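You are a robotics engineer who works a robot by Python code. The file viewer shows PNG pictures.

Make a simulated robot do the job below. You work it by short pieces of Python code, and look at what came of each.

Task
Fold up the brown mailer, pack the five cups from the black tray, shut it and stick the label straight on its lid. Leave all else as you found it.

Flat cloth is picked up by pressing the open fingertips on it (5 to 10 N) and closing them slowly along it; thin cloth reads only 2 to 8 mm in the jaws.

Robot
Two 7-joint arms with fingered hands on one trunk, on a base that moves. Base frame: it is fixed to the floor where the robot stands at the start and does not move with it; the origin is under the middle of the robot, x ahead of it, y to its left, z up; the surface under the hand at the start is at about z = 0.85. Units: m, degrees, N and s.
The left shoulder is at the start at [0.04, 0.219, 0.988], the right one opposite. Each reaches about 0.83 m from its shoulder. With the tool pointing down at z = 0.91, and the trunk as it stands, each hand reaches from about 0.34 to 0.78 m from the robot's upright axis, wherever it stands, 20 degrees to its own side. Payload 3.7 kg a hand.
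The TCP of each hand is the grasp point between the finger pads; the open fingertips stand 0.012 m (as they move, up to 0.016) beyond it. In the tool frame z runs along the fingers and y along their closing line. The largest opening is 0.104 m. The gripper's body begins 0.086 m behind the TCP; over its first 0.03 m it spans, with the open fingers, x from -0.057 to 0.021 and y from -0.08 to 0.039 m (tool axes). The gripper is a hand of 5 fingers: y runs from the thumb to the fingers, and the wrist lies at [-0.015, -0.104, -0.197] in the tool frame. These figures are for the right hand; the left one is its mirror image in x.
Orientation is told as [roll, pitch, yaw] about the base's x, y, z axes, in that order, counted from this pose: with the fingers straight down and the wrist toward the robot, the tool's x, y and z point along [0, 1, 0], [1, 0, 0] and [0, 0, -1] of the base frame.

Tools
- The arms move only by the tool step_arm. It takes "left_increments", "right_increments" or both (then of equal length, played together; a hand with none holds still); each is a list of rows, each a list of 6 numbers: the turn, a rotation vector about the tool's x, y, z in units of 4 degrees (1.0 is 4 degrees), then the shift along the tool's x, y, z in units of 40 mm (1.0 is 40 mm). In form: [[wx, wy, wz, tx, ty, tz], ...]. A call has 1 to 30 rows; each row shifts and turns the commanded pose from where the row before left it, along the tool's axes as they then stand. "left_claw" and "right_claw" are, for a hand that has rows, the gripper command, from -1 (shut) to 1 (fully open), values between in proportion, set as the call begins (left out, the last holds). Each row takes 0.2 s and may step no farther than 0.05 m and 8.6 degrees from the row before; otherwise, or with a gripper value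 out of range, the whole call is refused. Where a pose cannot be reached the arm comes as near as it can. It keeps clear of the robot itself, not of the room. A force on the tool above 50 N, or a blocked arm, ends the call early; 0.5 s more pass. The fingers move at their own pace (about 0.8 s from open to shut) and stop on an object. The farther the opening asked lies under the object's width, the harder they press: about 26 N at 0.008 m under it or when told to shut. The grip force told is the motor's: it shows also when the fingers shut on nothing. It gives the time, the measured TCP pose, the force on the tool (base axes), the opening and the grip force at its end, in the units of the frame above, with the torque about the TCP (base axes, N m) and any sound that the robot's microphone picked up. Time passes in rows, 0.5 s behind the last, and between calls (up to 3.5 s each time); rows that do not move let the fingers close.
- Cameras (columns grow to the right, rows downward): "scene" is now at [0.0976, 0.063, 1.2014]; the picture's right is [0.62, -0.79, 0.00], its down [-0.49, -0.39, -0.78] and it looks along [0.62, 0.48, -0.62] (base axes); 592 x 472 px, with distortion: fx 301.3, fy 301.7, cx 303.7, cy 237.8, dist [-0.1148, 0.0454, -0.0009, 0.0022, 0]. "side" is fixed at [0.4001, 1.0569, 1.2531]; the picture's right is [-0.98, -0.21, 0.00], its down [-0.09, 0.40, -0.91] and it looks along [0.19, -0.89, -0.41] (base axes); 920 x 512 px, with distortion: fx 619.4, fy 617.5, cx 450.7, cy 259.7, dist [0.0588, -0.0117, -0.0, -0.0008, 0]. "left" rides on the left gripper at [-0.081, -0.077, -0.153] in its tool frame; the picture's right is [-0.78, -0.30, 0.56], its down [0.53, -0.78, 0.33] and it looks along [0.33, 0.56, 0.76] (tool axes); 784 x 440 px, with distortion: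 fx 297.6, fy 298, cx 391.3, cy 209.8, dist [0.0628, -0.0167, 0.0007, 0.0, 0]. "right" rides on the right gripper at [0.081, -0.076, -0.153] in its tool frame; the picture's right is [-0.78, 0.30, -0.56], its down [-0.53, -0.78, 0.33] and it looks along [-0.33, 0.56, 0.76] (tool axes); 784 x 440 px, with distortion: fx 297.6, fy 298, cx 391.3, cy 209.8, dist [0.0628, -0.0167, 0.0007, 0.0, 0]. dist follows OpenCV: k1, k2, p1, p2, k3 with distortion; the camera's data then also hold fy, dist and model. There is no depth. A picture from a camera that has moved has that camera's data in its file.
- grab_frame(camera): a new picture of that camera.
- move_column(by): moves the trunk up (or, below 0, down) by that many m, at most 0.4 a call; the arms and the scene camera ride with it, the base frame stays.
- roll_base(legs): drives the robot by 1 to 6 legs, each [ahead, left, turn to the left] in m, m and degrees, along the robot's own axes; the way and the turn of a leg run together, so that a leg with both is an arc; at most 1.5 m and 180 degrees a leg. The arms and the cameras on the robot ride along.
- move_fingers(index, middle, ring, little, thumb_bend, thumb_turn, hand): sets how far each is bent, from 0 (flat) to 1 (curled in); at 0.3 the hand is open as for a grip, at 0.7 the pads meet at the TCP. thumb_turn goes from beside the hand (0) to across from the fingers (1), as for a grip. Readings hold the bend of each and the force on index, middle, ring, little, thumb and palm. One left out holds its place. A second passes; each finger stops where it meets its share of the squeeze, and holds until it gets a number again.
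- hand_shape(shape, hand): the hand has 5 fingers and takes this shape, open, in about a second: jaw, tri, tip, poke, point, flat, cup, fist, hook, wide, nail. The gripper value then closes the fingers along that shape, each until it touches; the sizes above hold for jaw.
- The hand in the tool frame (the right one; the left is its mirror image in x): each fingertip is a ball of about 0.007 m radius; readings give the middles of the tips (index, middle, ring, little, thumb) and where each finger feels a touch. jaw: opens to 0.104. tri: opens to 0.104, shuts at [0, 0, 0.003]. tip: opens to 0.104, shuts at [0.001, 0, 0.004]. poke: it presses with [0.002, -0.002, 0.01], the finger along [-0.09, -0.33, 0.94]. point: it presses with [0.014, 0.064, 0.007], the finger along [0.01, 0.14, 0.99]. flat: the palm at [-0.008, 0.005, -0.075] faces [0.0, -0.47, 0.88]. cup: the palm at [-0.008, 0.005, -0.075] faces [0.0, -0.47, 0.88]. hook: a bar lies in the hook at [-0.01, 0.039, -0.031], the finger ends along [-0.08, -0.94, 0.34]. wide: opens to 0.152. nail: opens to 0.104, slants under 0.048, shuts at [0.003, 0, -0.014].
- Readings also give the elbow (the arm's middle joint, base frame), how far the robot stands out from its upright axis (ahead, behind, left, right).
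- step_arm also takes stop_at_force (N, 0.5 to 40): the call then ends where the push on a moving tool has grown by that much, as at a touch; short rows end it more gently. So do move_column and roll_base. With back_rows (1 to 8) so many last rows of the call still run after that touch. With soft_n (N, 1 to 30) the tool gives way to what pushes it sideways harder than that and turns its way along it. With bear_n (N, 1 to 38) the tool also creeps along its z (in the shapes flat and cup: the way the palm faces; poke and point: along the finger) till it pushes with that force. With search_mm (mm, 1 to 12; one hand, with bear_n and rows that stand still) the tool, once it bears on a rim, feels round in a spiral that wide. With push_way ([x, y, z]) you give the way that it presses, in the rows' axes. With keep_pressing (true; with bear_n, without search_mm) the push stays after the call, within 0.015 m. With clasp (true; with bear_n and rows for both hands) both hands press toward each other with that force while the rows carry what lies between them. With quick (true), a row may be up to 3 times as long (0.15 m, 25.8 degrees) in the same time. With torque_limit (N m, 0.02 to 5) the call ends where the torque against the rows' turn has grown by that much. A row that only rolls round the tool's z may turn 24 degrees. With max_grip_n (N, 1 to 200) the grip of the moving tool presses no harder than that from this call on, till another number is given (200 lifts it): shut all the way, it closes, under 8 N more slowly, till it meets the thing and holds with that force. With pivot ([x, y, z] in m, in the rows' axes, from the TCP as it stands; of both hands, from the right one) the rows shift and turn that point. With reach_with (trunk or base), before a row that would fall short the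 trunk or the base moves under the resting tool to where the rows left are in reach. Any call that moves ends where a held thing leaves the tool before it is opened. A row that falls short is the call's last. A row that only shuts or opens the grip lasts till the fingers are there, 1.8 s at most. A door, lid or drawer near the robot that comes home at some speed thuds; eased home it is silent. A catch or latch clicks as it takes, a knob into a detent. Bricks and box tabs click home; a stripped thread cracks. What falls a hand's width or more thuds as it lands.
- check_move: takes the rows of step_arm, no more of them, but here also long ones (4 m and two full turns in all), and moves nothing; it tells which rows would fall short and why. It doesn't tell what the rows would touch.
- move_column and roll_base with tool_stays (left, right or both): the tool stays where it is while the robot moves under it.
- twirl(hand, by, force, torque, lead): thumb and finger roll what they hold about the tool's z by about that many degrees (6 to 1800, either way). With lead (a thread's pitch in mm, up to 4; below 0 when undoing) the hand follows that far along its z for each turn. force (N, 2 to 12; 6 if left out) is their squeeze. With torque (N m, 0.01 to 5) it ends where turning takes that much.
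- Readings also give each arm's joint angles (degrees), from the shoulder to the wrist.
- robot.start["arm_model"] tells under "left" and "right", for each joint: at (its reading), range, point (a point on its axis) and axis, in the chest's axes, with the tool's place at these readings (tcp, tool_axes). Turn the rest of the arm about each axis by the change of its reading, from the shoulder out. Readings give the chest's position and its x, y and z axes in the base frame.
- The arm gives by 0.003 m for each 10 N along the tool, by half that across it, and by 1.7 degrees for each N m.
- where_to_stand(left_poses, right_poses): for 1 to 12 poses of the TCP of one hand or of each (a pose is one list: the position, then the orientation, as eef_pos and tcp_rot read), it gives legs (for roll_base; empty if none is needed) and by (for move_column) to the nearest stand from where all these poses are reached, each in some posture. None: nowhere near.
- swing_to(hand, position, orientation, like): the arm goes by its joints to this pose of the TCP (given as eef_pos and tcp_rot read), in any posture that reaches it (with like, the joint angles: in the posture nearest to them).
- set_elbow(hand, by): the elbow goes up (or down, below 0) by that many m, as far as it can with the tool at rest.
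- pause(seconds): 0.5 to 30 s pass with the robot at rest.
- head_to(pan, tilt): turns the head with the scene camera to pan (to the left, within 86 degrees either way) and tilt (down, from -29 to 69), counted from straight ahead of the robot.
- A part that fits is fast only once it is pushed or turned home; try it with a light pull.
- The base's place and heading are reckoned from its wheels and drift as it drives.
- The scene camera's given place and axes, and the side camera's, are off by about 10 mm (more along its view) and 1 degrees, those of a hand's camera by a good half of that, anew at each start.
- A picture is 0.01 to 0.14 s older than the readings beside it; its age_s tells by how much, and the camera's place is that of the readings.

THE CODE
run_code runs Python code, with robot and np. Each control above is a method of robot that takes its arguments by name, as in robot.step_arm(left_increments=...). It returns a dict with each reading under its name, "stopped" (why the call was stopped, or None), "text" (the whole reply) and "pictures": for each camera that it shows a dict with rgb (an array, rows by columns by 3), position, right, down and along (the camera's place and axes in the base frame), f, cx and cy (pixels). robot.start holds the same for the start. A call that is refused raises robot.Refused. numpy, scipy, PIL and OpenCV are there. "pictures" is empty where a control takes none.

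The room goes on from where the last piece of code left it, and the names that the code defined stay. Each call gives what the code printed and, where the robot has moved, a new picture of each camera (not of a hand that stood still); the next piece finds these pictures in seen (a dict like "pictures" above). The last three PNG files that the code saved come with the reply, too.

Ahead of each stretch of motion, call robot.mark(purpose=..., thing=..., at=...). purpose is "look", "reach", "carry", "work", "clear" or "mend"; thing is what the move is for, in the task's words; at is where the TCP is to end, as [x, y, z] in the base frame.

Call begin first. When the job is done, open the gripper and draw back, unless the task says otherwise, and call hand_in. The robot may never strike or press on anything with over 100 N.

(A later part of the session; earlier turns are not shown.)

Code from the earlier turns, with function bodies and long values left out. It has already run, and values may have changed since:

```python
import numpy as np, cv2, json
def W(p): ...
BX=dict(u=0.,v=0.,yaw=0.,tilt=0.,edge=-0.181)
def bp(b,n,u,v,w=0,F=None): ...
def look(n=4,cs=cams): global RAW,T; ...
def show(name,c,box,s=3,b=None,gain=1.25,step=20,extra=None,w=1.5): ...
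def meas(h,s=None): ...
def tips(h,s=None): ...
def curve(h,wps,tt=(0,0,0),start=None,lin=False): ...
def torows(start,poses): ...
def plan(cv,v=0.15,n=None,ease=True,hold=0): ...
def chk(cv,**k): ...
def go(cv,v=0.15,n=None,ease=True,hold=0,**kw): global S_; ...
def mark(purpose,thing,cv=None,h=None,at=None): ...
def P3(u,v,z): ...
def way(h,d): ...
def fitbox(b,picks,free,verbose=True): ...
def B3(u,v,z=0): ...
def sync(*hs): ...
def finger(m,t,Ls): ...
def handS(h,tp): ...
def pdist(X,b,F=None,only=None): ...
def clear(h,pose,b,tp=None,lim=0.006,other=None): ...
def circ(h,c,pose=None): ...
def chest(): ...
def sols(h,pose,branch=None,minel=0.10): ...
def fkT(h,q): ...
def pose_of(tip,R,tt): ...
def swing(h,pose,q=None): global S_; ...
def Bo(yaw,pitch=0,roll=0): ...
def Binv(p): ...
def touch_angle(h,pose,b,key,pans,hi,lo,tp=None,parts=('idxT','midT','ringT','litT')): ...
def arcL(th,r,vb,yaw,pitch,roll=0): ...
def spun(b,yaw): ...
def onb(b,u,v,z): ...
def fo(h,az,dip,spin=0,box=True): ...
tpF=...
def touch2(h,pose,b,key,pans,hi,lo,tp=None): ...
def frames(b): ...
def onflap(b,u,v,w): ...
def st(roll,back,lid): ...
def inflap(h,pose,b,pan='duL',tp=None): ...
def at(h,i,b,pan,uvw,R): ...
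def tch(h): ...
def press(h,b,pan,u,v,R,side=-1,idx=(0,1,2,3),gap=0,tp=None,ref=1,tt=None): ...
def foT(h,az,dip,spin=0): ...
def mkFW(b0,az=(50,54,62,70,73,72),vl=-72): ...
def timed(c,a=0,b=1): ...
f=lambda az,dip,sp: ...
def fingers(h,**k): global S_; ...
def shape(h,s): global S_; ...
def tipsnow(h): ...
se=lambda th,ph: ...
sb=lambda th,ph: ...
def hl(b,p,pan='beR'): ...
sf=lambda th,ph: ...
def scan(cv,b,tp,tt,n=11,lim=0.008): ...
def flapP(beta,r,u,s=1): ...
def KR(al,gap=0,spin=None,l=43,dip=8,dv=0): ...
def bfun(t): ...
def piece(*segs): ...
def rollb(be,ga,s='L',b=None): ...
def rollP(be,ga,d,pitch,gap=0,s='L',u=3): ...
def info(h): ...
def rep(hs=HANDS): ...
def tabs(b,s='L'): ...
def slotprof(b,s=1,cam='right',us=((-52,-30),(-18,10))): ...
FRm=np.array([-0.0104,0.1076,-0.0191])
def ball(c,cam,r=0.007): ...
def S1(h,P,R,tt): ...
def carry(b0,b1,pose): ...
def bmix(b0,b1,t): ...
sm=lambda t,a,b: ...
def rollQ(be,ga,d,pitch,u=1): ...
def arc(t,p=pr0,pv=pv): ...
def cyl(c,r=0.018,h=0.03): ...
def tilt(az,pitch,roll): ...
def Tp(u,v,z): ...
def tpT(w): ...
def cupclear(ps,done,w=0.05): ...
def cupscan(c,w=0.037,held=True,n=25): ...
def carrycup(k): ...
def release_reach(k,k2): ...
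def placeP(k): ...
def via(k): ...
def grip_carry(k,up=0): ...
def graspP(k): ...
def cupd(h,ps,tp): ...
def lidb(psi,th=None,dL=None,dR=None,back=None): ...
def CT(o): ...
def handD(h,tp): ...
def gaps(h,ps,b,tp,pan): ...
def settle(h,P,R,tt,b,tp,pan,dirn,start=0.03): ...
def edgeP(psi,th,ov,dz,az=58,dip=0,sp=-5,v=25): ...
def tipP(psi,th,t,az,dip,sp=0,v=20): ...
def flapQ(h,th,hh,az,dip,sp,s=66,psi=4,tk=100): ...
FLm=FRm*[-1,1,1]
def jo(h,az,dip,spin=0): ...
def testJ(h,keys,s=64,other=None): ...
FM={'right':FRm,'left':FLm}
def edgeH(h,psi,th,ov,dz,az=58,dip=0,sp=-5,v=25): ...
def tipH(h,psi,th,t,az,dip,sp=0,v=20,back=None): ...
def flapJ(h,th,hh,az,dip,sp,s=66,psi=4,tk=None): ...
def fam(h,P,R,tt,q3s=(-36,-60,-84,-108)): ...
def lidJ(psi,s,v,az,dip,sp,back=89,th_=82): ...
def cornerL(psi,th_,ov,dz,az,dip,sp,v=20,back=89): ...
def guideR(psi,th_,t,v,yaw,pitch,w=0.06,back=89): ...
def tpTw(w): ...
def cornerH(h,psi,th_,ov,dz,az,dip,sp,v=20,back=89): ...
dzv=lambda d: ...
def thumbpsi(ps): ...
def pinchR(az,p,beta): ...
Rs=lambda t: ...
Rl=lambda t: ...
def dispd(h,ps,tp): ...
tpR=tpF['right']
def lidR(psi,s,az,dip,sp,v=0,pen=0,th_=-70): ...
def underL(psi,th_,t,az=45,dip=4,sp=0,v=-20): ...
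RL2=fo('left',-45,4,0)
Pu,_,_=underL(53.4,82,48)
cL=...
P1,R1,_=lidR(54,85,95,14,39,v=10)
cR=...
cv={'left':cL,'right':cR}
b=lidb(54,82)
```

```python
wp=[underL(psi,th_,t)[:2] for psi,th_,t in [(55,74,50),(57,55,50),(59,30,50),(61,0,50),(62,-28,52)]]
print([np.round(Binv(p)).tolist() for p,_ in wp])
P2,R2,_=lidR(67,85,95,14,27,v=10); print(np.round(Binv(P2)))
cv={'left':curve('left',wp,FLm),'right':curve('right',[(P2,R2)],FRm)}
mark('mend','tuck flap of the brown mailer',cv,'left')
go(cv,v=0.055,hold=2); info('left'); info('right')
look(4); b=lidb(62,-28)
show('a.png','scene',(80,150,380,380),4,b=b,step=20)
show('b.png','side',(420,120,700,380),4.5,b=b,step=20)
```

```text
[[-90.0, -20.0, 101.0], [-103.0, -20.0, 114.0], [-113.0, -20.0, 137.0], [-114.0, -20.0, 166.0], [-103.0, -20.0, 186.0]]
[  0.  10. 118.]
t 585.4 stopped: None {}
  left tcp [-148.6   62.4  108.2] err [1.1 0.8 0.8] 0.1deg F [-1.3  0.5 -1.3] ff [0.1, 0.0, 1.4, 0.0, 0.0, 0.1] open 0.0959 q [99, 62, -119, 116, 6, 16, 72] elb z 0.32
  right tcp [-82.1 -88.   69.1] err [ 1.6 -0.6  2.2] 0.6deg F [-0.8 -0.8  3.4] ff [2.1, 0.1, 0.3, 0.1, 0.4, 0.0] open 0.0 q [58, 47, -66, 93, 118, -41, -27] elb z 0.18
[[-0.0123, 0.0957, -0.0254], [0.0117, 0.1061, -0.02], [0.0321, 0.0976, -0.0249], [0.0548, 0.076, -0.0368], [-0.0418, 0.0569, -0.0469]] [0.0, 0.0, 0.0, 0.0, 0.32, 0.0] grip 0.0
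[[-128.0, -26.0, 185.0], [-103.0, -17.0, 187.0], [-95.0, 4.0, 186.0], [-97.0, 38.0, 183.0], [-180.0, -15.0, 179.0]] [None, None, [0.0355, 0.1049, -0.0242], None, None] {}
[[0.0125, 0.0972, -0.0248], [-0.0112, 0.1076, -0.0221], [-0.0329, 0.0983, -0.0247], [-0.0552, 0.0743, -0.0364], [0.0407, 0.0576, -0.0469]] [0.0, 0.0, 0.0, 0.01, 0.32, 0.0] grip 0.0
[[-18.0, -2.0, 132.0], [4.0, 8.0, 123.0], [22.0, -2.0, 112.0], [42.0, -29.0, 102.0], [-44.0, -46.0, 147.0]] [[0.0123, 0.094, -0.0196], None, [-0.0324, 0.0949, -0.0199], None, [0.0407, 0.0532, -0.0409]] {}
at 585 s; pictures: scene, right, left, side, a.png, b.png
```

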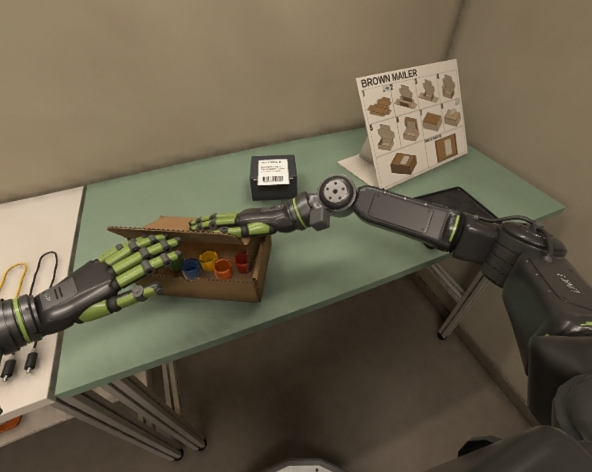

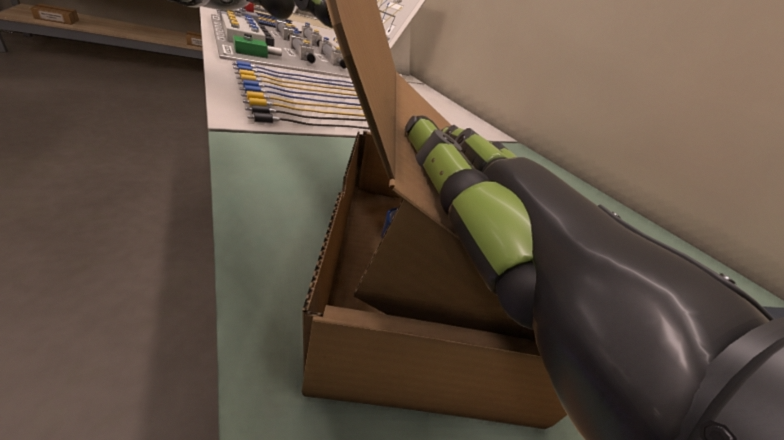

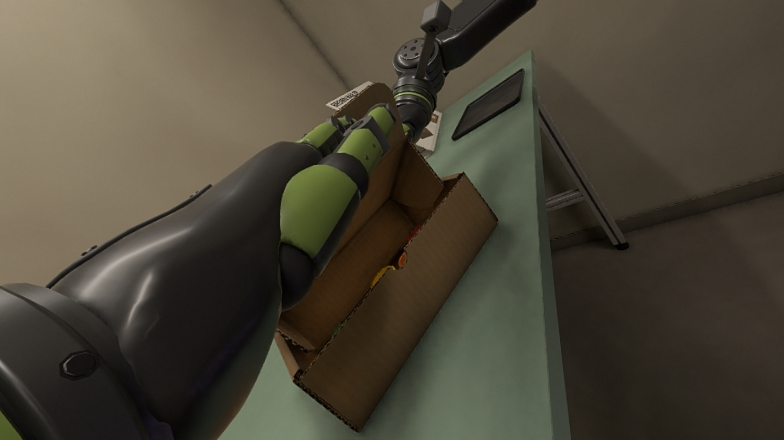

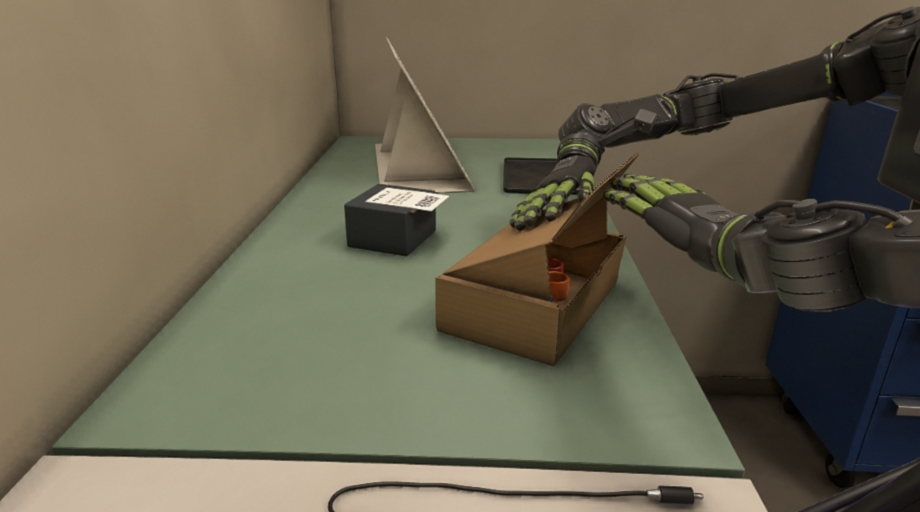

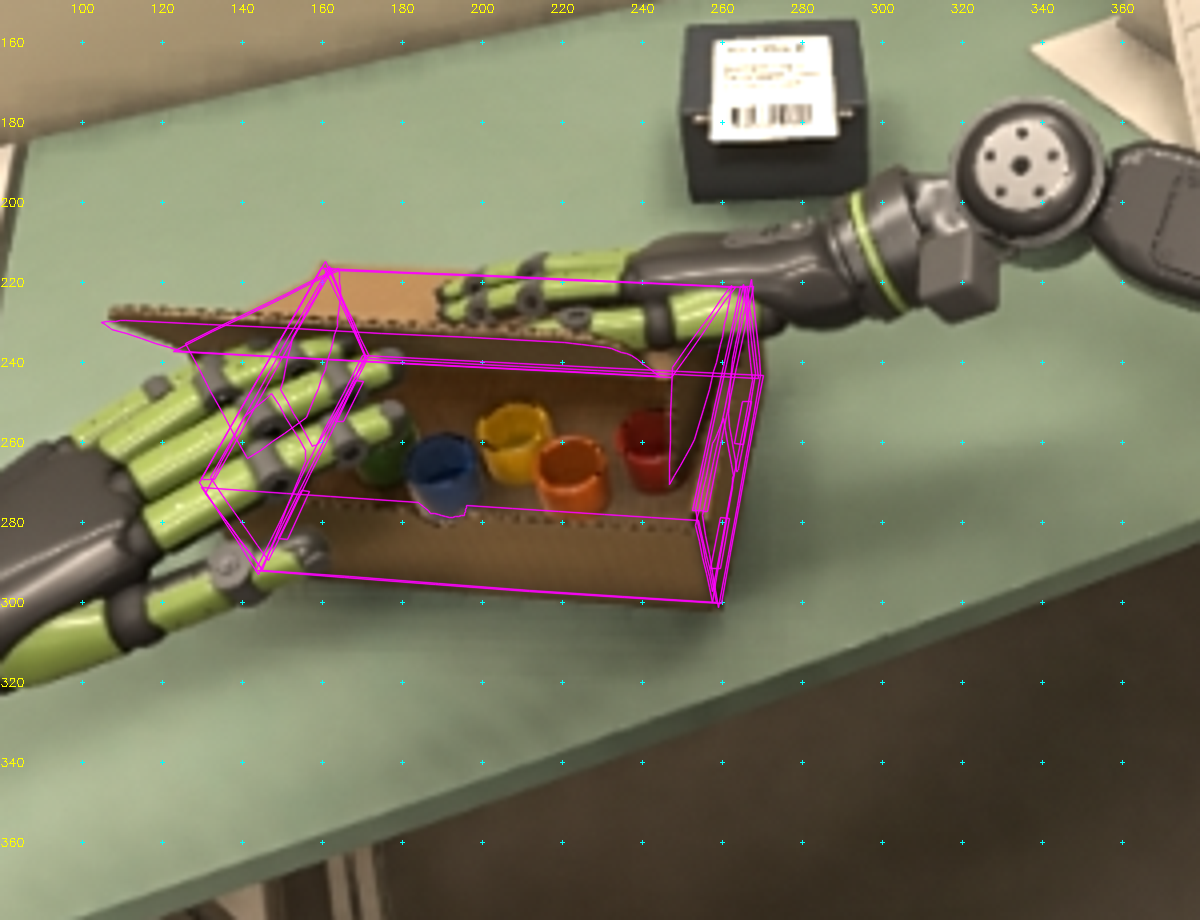

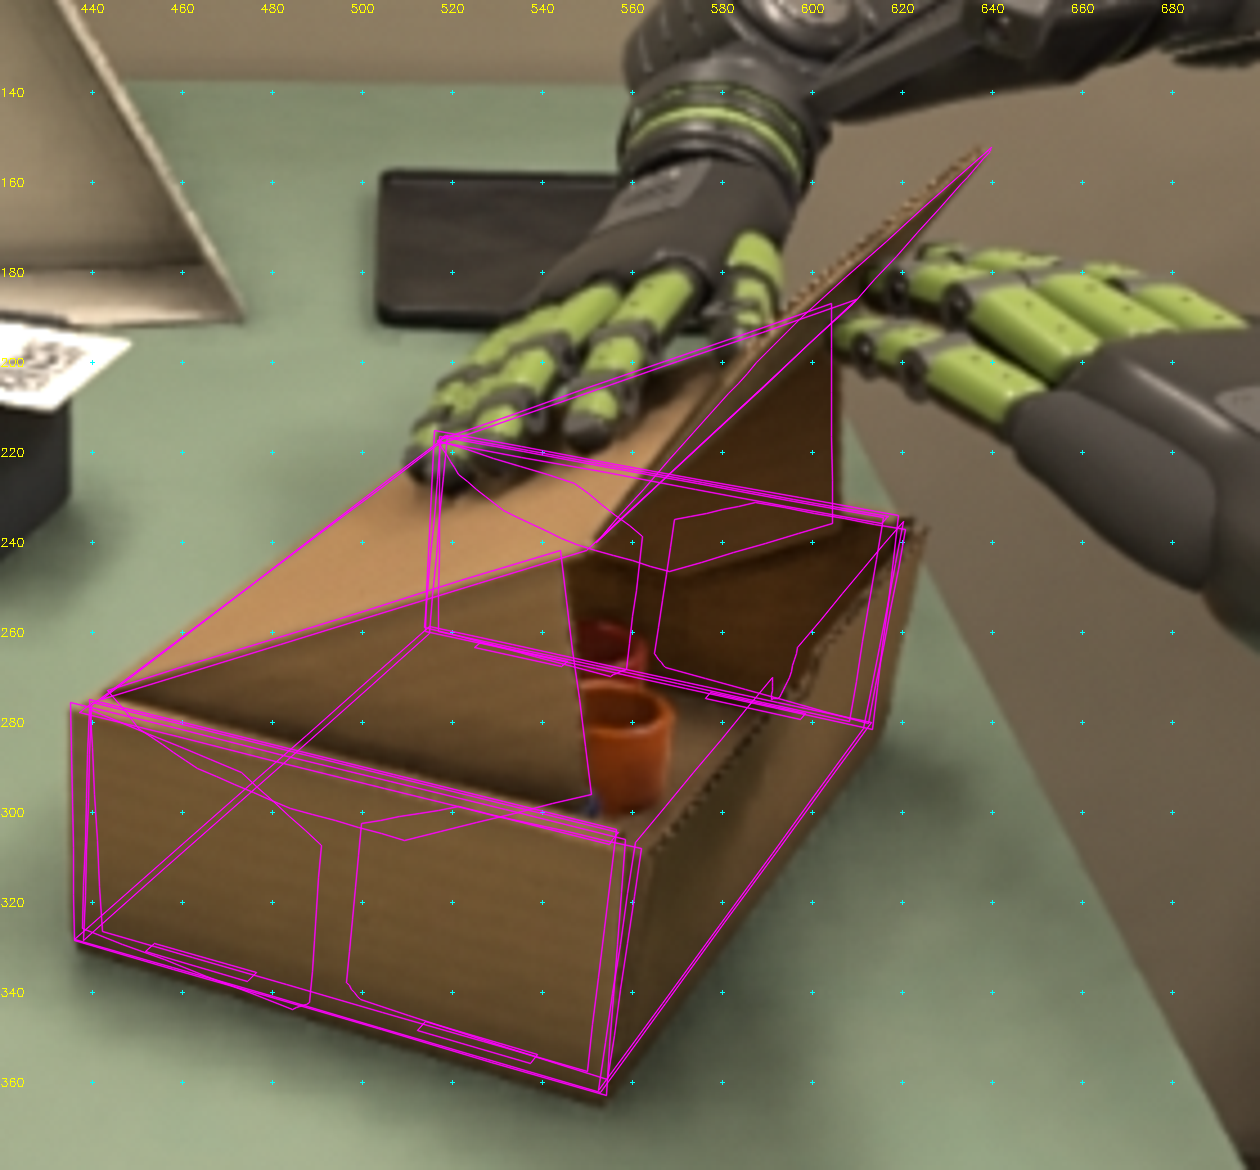

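```python
wp=[underL(psi,th_,t)[:2] for psi,th_,t in [(62,-45,52),(62,-62,52),(62,-78,52)]]
print([np.round(Binv(p)).tolist() for p,_ in wp])
cv={'left':curve('left',wp,FLm)}
mark('mend','tuck flap of the brown mailer',cv,'left')
go(cv,v=0.03,hold=2,stop_at_force=3.5); info('left'); info('right')
look(4); b=lidb(62,-78)
show('a.png','scene',(80,150,380,380),4,b=b,step=20)
show('b.png','side',(420,120,700,380),4.5,b=b,step=20)
```

```text
[[-91.0, -20.0, 195.0], [-76.0, -20.0, 200.0], [-61.0, -20.0, 201.0]]
t 588.2 stopped: None {}
  left tcp [-111.9   43.5  123.3] err [-0.1  0.5  1.2] 0.3deg F [-1.9  0.2 -0.9] ff [0.1, 0.0, 1.9, 0.1, 0.1, 0.0] open 0.0959 q [100, 55, -118, 110, 8, 18, 74] elb z 0.33
  right tcp [-82.1 -87.8  68.9] err [ 1.6 -0.4  2. ] 0.7deg F [ 1.  -0.5  3.4] ff [1.9, 1.2, 0.0, 0.1, 0.0, 0.0] open 0.0961 q [58, 47, -66, 93, 118, -41, -27] elb z 0.18
[[-0.0123, 0.0957, -0.0254], [0.0117, 0.1061, -0.02], [0.0333, 0.0989, -0.0273], [0.0548, 0.076, -0.0368], [-0.0418, 0.0569, -0.0469]] [0.0, 0.0, 0.0, 0.0, 0.32, 0.0] grip 0.1
[[-87.0, -26.0, 200.0], [-62.0, -18.0, 202.0], [-54.0, 5.0, 204.0], [-56.0, 37.0, 198.0], [-139.0, -16.0, 195.0]] [None, None, [0.0379, 0.1065, -0.0249], None, None] {}
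[[0.0116, 0.096, -0.0247], [-0.0108, 0.1059, -0.0202], [-0.0329, 0.0983, -0.0247], [-0.0552, 0.0743, -0.0364], [0.0405, 0.0575, -0.0466]] [0.0, 0.0, 0.0, 0.01, 0.7, 0.0] grip 0.0
[[-18.0, -3.0, 131.0], [2.0, 8.0, 121.0], [22.0, -2.0, 112.0], [42.0, -29.0, 102.0], [-44.0, -46.0, 147.0]] [[0.0115, 0.094, -0.0199], [-0.0115, 0.1045, -0.014], None, None, None] {}
at 588 s; pictures: scene, right, left, side, a.png, b.png
```

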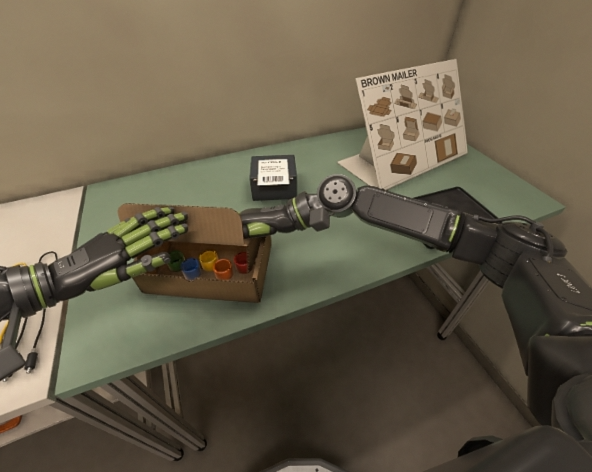

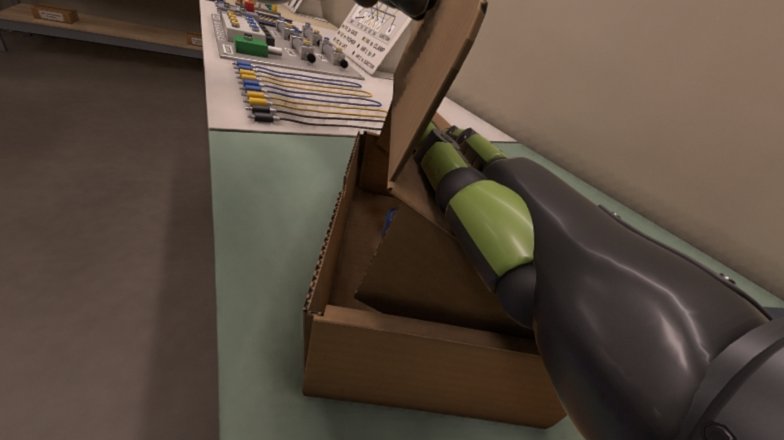

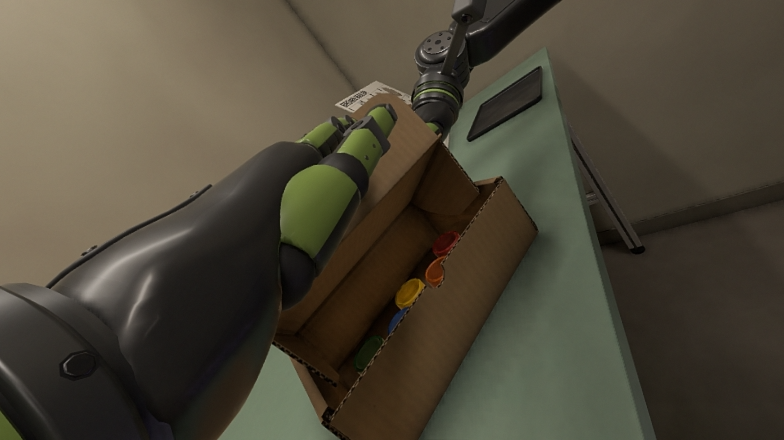

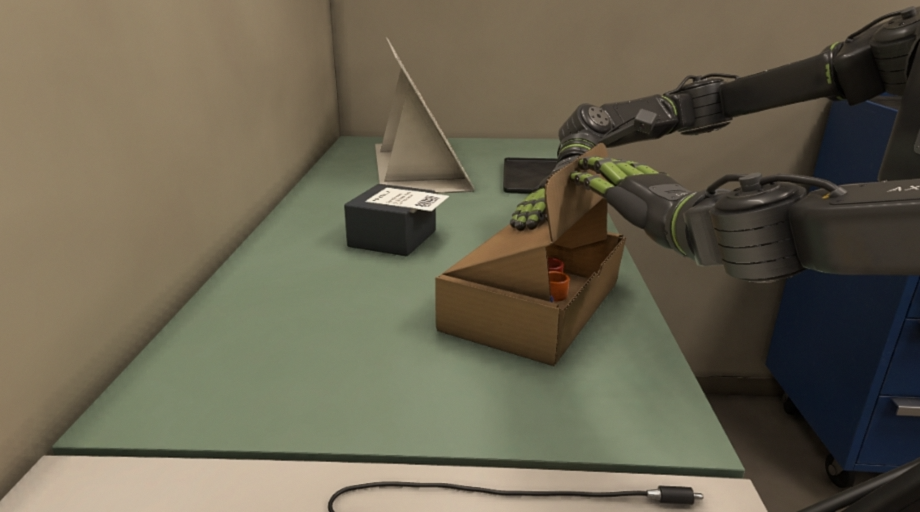

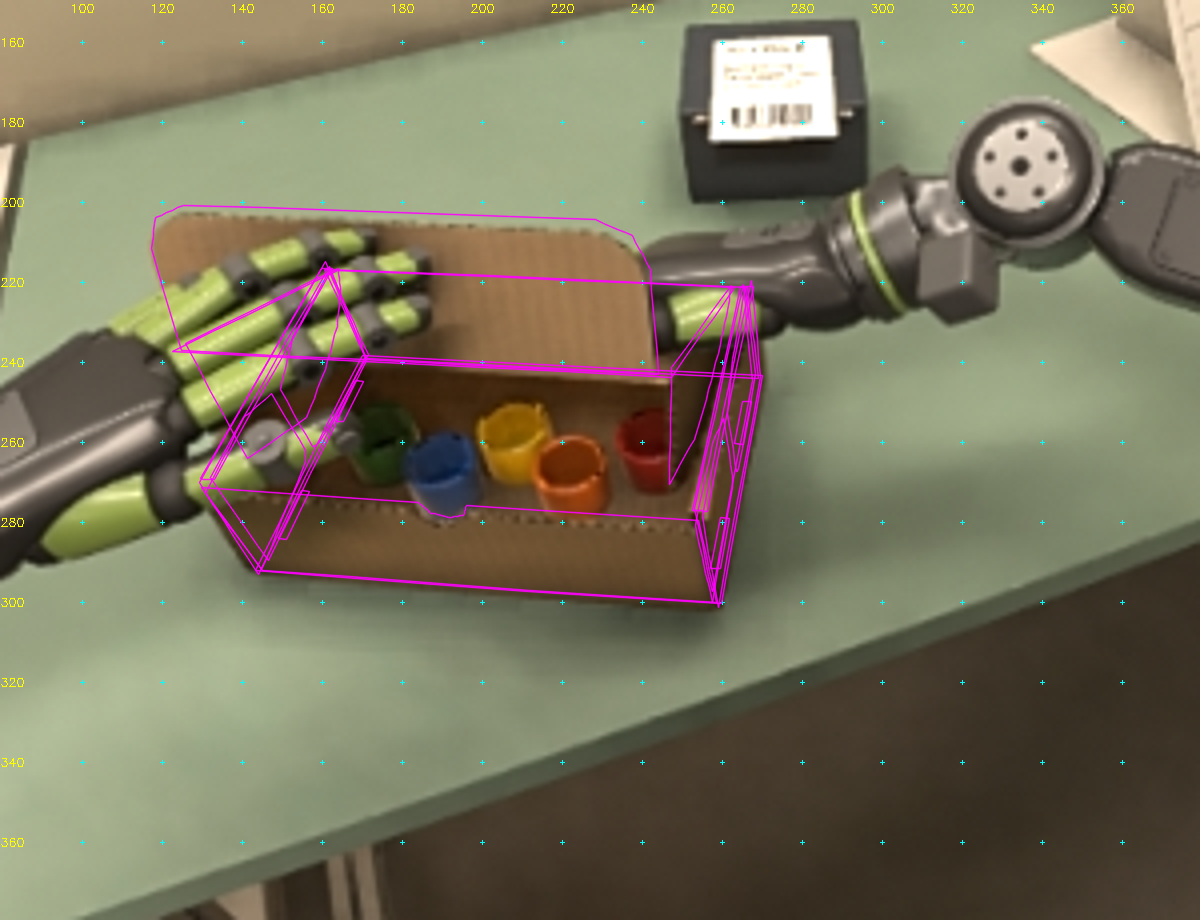

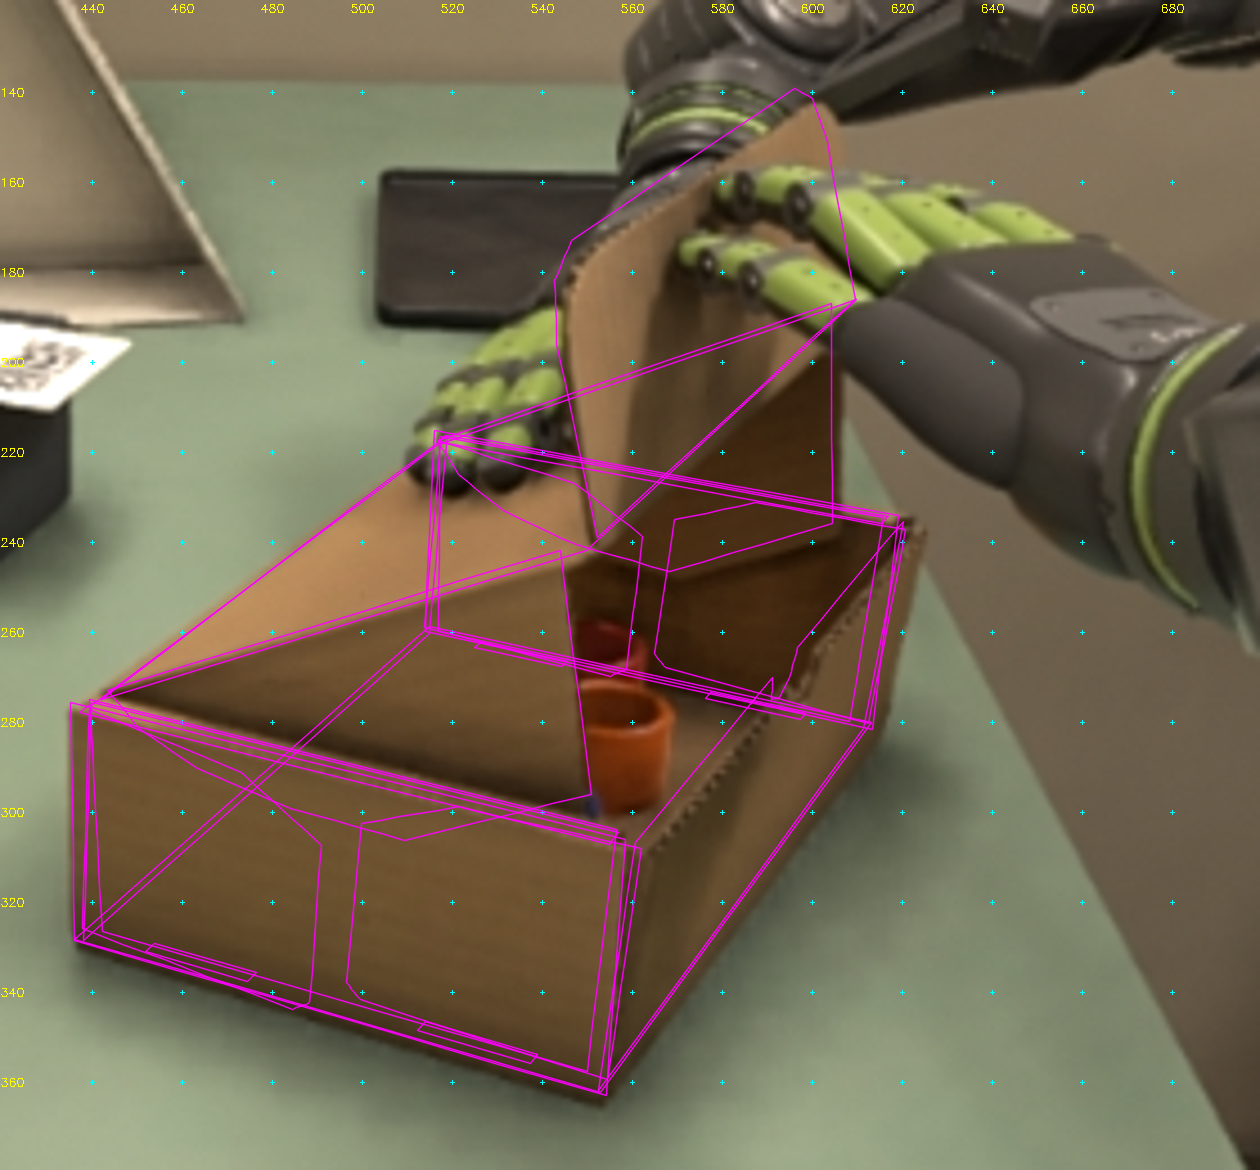

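```python
cv={'left':curve('left',[(B3(-95,-18,194),None),(B3(-132,-14,186),fo('left',-45,8,0))],FLm)}
mark('mend','tuck flap of the brown mailer',cv,'left')
go(cv,v=0.06); info('left'); info('right')
look(4); b=lidb(66,20)
show('a.png','scene',(80,150,380,380),4,b=b,step=20)
show('b.png','side',(420,120,700,380),4.5,b=b,step=20)
```

```text
t 590.3 stopped: None {}
  left tcp [-172.6   84.8  113.1] err [1.9 0.1 0.3] 0.3deg F [ 0.2 -0.7  0.1] ff [0.0, 0.0, 0.0, 0.0, 0.0, 0.0] open 0.0959 q [111, 65, -131, 122, 0, 16, 79] elb z 0.34
  right tcp [-82.4 -87.8  66.4] err [ 1.3 -0.5 -0.5] 0.3deg F [ 0.7 -0.   0.3] ff [0.0, 0.5, 0.1, 0.0, 0.0, 0.0] open 0.0 q [58, 47, -66, 93, 118, -41, -27] elb z 0.18
[[-0.0123, 0.0957, -0.0254], [0.0117, 0.1061, -0.02], [0.033, 0.0962, -0.0242], [0.0548, 0.076, -0.0368], [-0.0418, 0.0569, -0.0469]] [0.0, 0.0, 0.01, 0.0, 0.32, 0.0] grip 0.1
[[-156.0, -19.0, 185.0], [-130.0, -10.0, 186.0], [-123.0, 12.0, 185.0], [-125.0, 44.0, 185.0], [-208.0, -9.0, 183.0]] None {}
[[0.0116, 0.096, -0.0247], [-0.0105, 0.1054, -0.0189], [-0.0329, 0.0983, -0.0247], [-0.0552, 0.0743, -0.0364], [0.0405, 0.0575, -0.0466]] [0.0, 0.01, 0.0, 0.01, 0.7, 0.0] grip 0.2
[[-18.0, -2.0, 127.0], [1.0, 8.0, 116.0], [22.0, -1.0, 108.0], [41.0, -29.0, 99.0], [-44.0, -45.0, 144.0]] [None, [-0.011, 0.1025, -0.0128], None, None, None] {}
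at 590 s; pictures: scene, right, left, side, a.png, b.png
```

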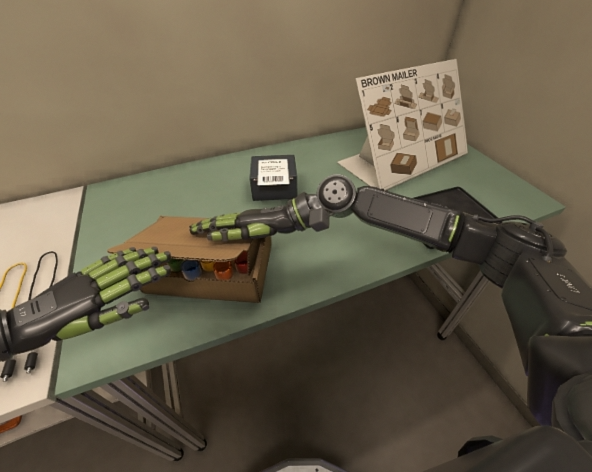

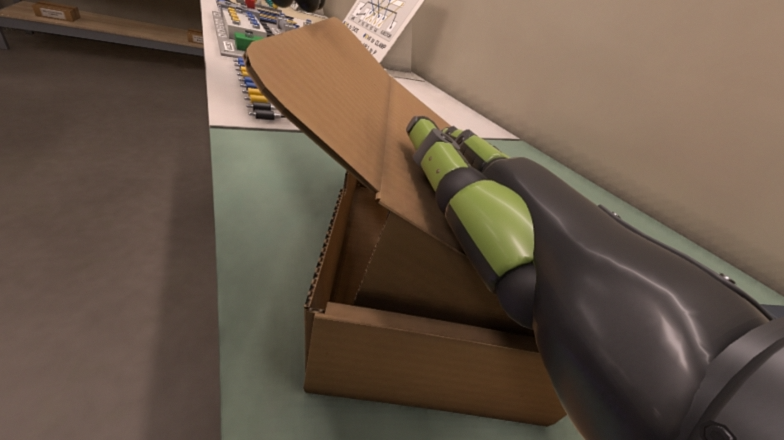

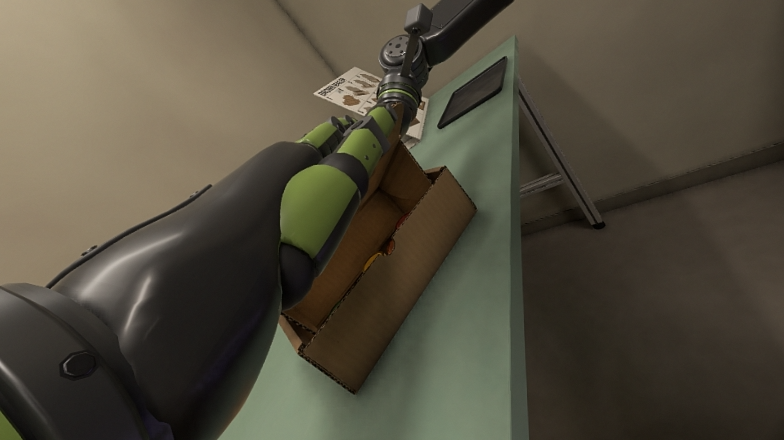

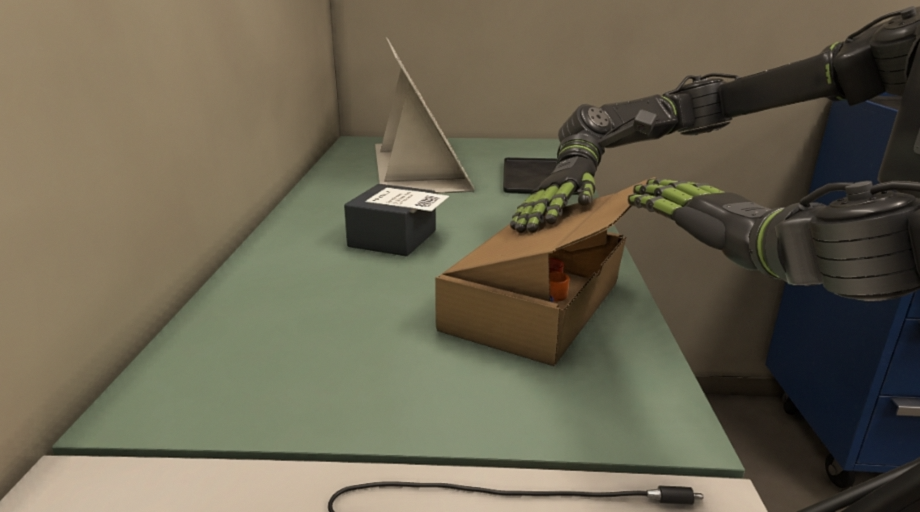

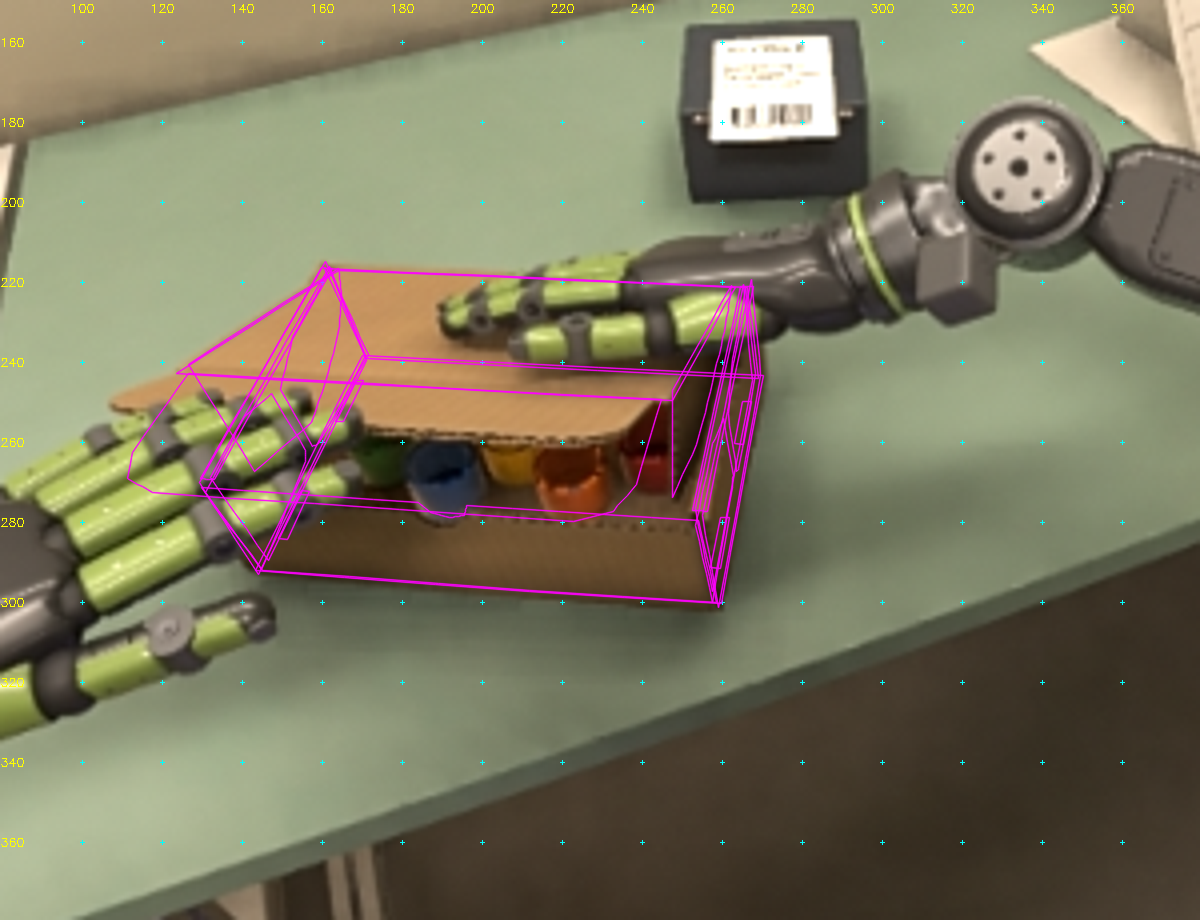

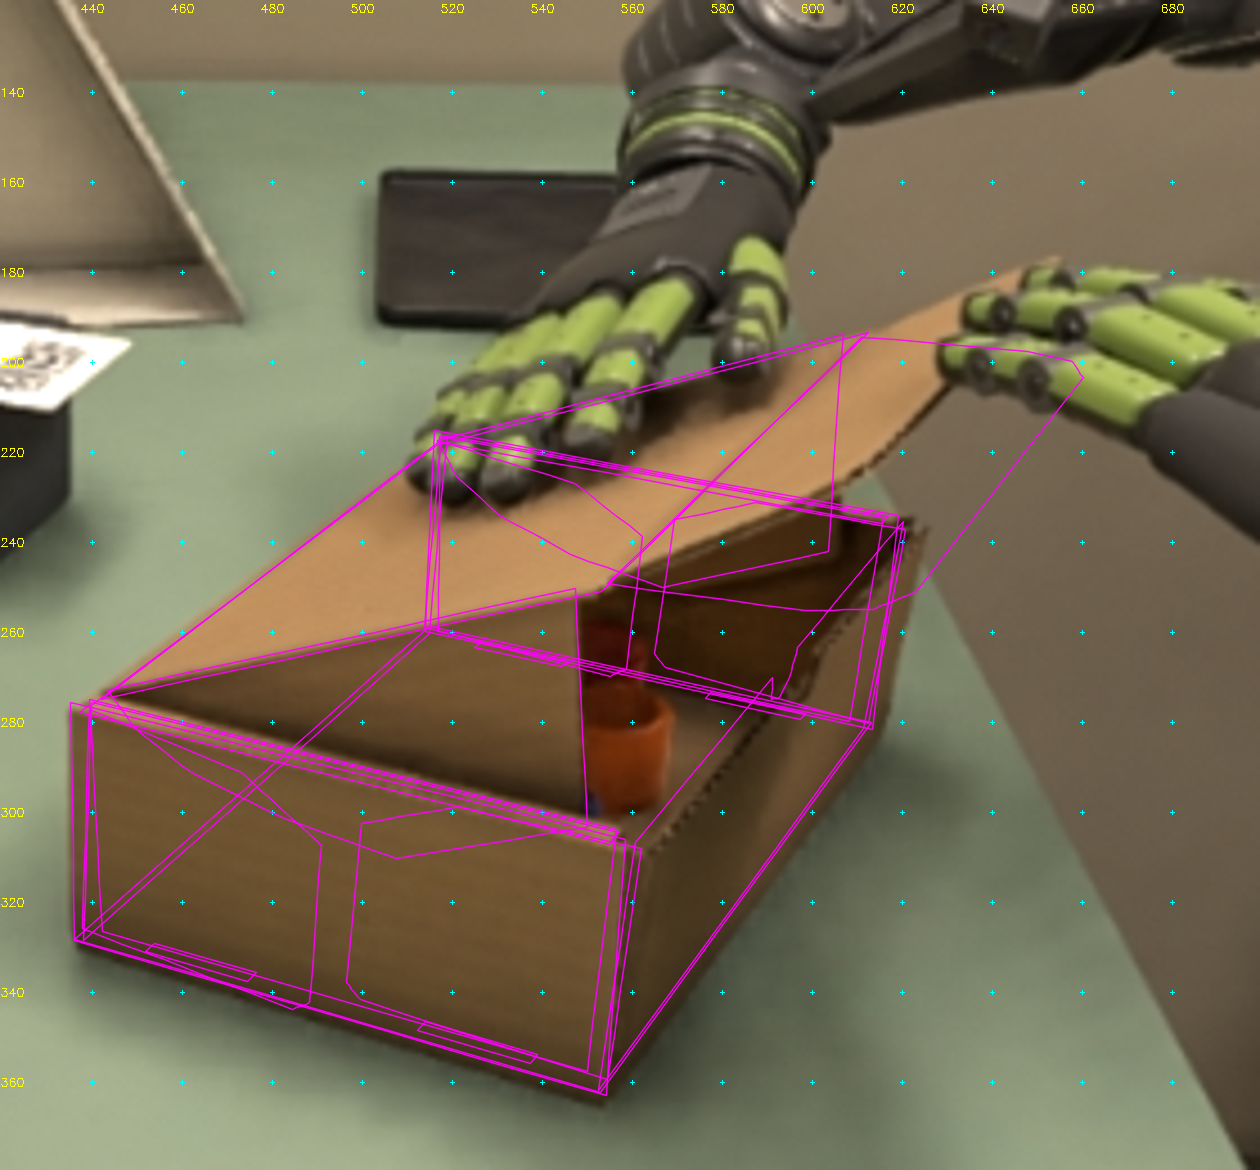

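```python
b=lidb(66,-8)
fitbox(b,[('side','outL',-78,120.7,-1.5,(554,364)),('side','outL',78,120.7,-1.5,(437,330)),('side','outL',78,194.7,-1.5,(435.5,277)),('side','outL',-78,194.7,-1.5,(558,307)),('side','lid',302,111,-1.5,(553,249.5)),
('scene','outR',-78,-120.7,-1.5,(260,301)),('scene','tuck',370,-86,0,(226,259)),('scene','tuck',364,100,0,(107,250)),('scene','back',151,118,-1.5,(160.5,215.5))],['u','v','yaw','lid','tuck'])
BX.update({k:b[k] for k in('u','v','yaw','lid','tuck')}); sync('left','right')
def ringH(psi,th_,t,az=45,dip=10,sp=0,v=6,pen=0,back=None):
    b=lidb(psi,th_,back=back); R=fo('left',-az,dip,sp); n=frames(b)['tuck'][0][:,2]; tt=tpF['left'][2]
    Q=settle('left',bp(b,'tuck',302+t,v,-9),R,tt,b,tpF['left'],'tuck',n,start=0.04)+n*pen*1e-3
    return Q-R@tt+R@FLm,R,b
for psi,th_,t in [(66,-8,55),(74,-2,54),(81,6,53),(86,22,51),(86,45,48),(83,64,45),(77,79,43),(69,89,41),(61,98,40),(57,113,38),(64,111,38),(71,108,38)]:
    P,R,b=ringH(psi,th_,t); ps=(P-R@FLm,R); so=sols('left',ps,True,minel=0.05) or sols('left',ps)
    print(psi,th_,np.round(Binv(P)),{k:(float(a),c) for k,(a,c) in gaps('left',ps,b,tpF['left'],'tuck')[1].items() if a<4},{k:a for k,a in clear('left',ps,b,tpF['left'],lim=0.02).items() if 'table' in k or ('front' in k and a<10)},round(so[0][0]),'tip',np.round(Binv(bp(b,'tuck',370,0)))[[0,2]],'wall gap',round(pdist(np.array([bp(b,'front',-150,50,-1.5)]),b,only=['tuck'])['tuck'][0]*1e3,1))
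```

```text
{'u': -0.0137, 'v': -0.0348, 'yaw': -25.6692, 'lid': 64.1657, 'tuck': -12.2184} [ 0.2 -0.1 -1.6 -0.4 -0.9 -0.5  0.5 -0.1  0.7 -0.2  1.4  0.  -4.5 -0.7
 -0.3  1.   0.8  0.4]
66 -8 [-112.  -18.  177.] {'mid': (-0.0, [366, -17]), 'lit': (2.5, [360, 40]), 'ring': (3.0, [357, 6])} {} 25 tip [-121.  172.] wall gap 63.6
74 -2 [-127.  -18.  144.] {'mid': (-0.0, [365, -17]), 'ring': (0.8, [356, 6]), 'lit': (1.1, [359, 40])} {} 24 tip [-136.  138.] wall gap 42.6
81 6 [-135.  -18.  112.] {'ring': (0.0, [355, 6]), 'lit': (1.1, [358, 40]), 'mid': (1.5, [364, -17])} {} 26 tip [-143.  102.] wall gap 23.4
86 22 [-135.  -18.   80.] {'ring': (-0.0, [353, 6]), 'lit': (2.1, [355, 40])} {} 29 tip [-141.   64.] wall gap 7.3
86 45 [-126.  -18.   62.] {'ring': (0.0, [350, 6]), 'lit': (2.9, [351, 40])} {} 32 tip [-128.   41.] wall gap 2.9
83 64 [-115.  -18.   62.] {'ring': (0.0, [347, 6]), 'lit': (3.2, [348, 40])} {} 34 tip [-113.   36.] wall gap 3.0
77 79 [-106.  -18.   75.] {'ring': (0.0, [345, 6]), 'lit': (3.2, [345, 40])} {'ringT/front': 9} 34 tip [-101.   47.] wall gap 3.6
69 89 [-98. -18.  96.] {'ring': (-0.0, [343, 6]), 'lit': (3.2, [343, 40])} {} 33 tip [-92.  66.] wall gap 4.2
61 98 [-88. -18. 115.] {'ring': (0.0, [342, 6]), 'lit': (3.2, [342, 40])} {} 33 tip [-82.  85.] wall gap 9.1
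57 113 [-75. -18. 123.] {'ring': (0.0, [340, 6]), 'lit': (3.2, [339, 40])} {} 35 tip [-64.  90.] wall gap 23.1
64 111 [-81. -18. 105.] {'ring': (0.0, [340, 6]), 'lit': (3.1, [339, 40])} {} 35 tip [-67.  73.] wall gap 13.9
71 108 [-86. -18.  88.] {'ring': (-0.0, [340, 6]), 'lit': (3.0, [339, 40])} {'midT/front': 6, 'ringT/front': 5, 'litT/front': 4} 36 tip [-70.  56.] wall gap 11.9
at 590 s; pictures: none, as the robot has not moved
```

```python
RL3=fo('left',-45,10,0)
wp=[(B3(-119,-16,189),RL3)]+[ringH(*a)[:2] for a in [(66,-9,54),(74,-2,53),(81,6,52),(86,22,50)]]
cL=curve('left',wp,FLm)
Rb=fo('right',92,23,70); Pb=B3(95.5,15,45)
cR=curve('right',[(B3(40,12,133),fo('right',94,15,42)),(B3(100,14,100),fo('right',93,19,62)),(B3(100,14,62),Rb),(Pb,Rb)],FRm)
cv={'left':cL,'right':timed(cR,0.15,1)}
scan(cv,lambda t:lidb(66+20*max(0,(t-0.2)/0.8),-9+31*max(0,(t-0.2)/0.8)**2),tpF,FM,n=11)
mark('mend','tuck flap of the brown mailer',cv,'left')
go(cv,v=0.09); info('left'); info('right')
look(4); b=lidb(86,22)
show('a.png','scene',(80,150,380,380),4,b=b,step=20)
show('b.png','side',(420,150,700,400),4.5,b=b,step=20)
```

```text
0.00 l [-130, -11, 186] {'ringT/tuck': 2, 'litT/tuck': 4} 23 r [2, 11, 117] {'idxT/lid': 0, 'midT/lid': 1, 'ringT/lid': -1, 'litT/lid': 1, 'thb/lid': 1, 'thbT/lid': 3, 'thb/duR': 2} 51
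0.10 l [-119, -16, 189] {'midT/tuck': 7, 'litT/tuck': 8} 23 r [2, 11, 117] {'idxT/lid': 0, 'midT/lid': 1, 'ringT/lid': -1, 'litT/lid': 1, 'thb/lid': 1, 'thbT/lid': 3, 'thb/duR': 2} 51
0.20 l [-110, -18, 179] {'idxT/tuck': 5, 'mid/tuck': 6, 'midT/tuck': 1, 'ring/tuck': 5, 'ringT/tuck': 4, 'lit/tuck': 7, 'litT/tuck': 4} 25 r [3, 11, 118] {'idxT/lid': 2, 'midT/lid': 2, 'ringT/lid': 0, 'litT/lid': 2, 'thb/lid': 3, 'thbT/lid': 5, 'thb/duR': 4} 52
0.30 l [-113, -18, 168] {'idxT/tuck': 3, 'mid/tuck': 4, 'midT/tuck': 0, 'ring/tuck': 4, 'ringT/tuck': 3, 'lit/tuck': 6, 'litT/tuck': 2} 25 r [12, 11, 125] {} 53
0.40 l [-120, -18, 156] {'idxT/tuck': 6, 'mid/tuck': 3, 'midT/tuck': -3, 'ring/tuck': 2, 'ringT/tuck': -1, 'lit/tuck': 4, 'litT/tuck': -1} 25 r [28, 12, 132] {} 56
0.50 l [-126, -18, 144] {'idxT/tuck': 8, 'mid/tuck': 3, 'midT/tuck': -5, 'ring/tuck': 1, 'ringT/tuck': -3, 'lit/tuck': 3, 'litT/tuck': -3} 24 r [51, 12, 132] {} 53
0.60 l [-130, -18, 131] {'idxT/tuck': 8, 'mid/tuck': 4, 'midT/tuck': -5, 'ring/tuck': 1, 'ringT/tuck': -4, 'lit/tuck': 3, 'litT/tuck': -4} 25 r [84, 13, 119] {} 51
0.70 l [-133, -18, 119] {'idxT/tuck': 8, 'mid/tuck': 5, 'midT/tuck': -4, 'ring/tuck': 3, 'ringT/tuck': -4, 'lit/tuck': 5, 'litT/tuck': -4} 25 r [100, 14, 100] {} 50
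0.80 l [-134, -18, 106] {'idxT/tuck': 7, 'mid/tuck': 8, 'midT/tuck': -2, 'ring/tuck': 5, 'ringT/tuck': -3, 'lit/tuck': 8, 'litT/tuck': -2} 26 r [100, 14, 72] {} 50
0.90 l [-134, -18, 93] {'midT/tuck': 1, 'ringT/tuck': -2, 'litT/tuck': 0} 27 r [98, 14, 52] {'idxT/back': 3, 'idxT/lid': 3, 'palm/outR': 6} 51
1.00 l [-134, -18, 80] {'midT/tuck': 5, 'ringT/tuck': 0, 'litT/tuck': 2} 29 r [95, 15, 45] {'idx/back': 7, 'idxT/back': 0, 'palm/back': 5, 'idx/lid': 7, 'idxT/lid': 3, 'palm/lid': 7, 'palm/beR': 6, 'palm/outR': 1, 'palm/topR': 4, 'palm/inR': 6} 51
t 593.7 stopped: None {}
  left tcp [-182.    83.9   10.4] err [-1.7  1.5  0.9] 0.2deg F [-1.1 -0.2  0.6] ff [0.1, 0.1, 0.7, 0.1, 0.1, 0.0] open 0.0959 q [84, 64, -118, 116, 1, 13, 64] elb z 0.28
  right tcp [-26.4 -96.8  54.6] err [-1.  -1.3 -0.4] 0.3deg F [-0.2 -0.3 -1.1] ff [0.1, 0.1, 0.0, 0.0, 0.0, 0.0] open 0.0 q [63, 36, -70, 66, 129, -54, -1] elb z 0.19
[[-0.0123, 0.0957, -0.0254], [0.0101, 0.1054, -0.0195], [0.0332, 0.0982, -0.0239], [0.0548, 0.076, -0.0368], [-0.0418, 0.0569, -0.0469]] [0.0, 0.0, 0.0, 0.0, 0.32, 0.0] grip 0.1
[[-162.0, -24.0, 80.0], [-138.0, -17.0, 80.0], [-128.0, 6.0, 80.0], [-131.0, 39.0, 80.0], [-214.0, -14.0, 79.0]] [None, None, [0.0343, 0.0952, -0.0185], None, None] {}
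[[0.0116, 0.096, -0.0247], [-0.0113, 0.1057, -0.0184], [-0.0329, 0.0983, -0.0247], [-0.0552, 0.0743, -0.0364], [0.0405, 0.0575, -0.0466]] [0.0, 0.0, 0.0, 0.01, 0.7, 0.0] grip 0.1
[[85.0, 9.0, 67.0], [94.0, 12.0, 43.0], [102.0, -5.0, 29.0], [105.0, -38.0, 18.0], [68.0, -22.0, 107.0]] None {}
at 594 s; pictures: scene, right, left, side, a.png, b.png
```

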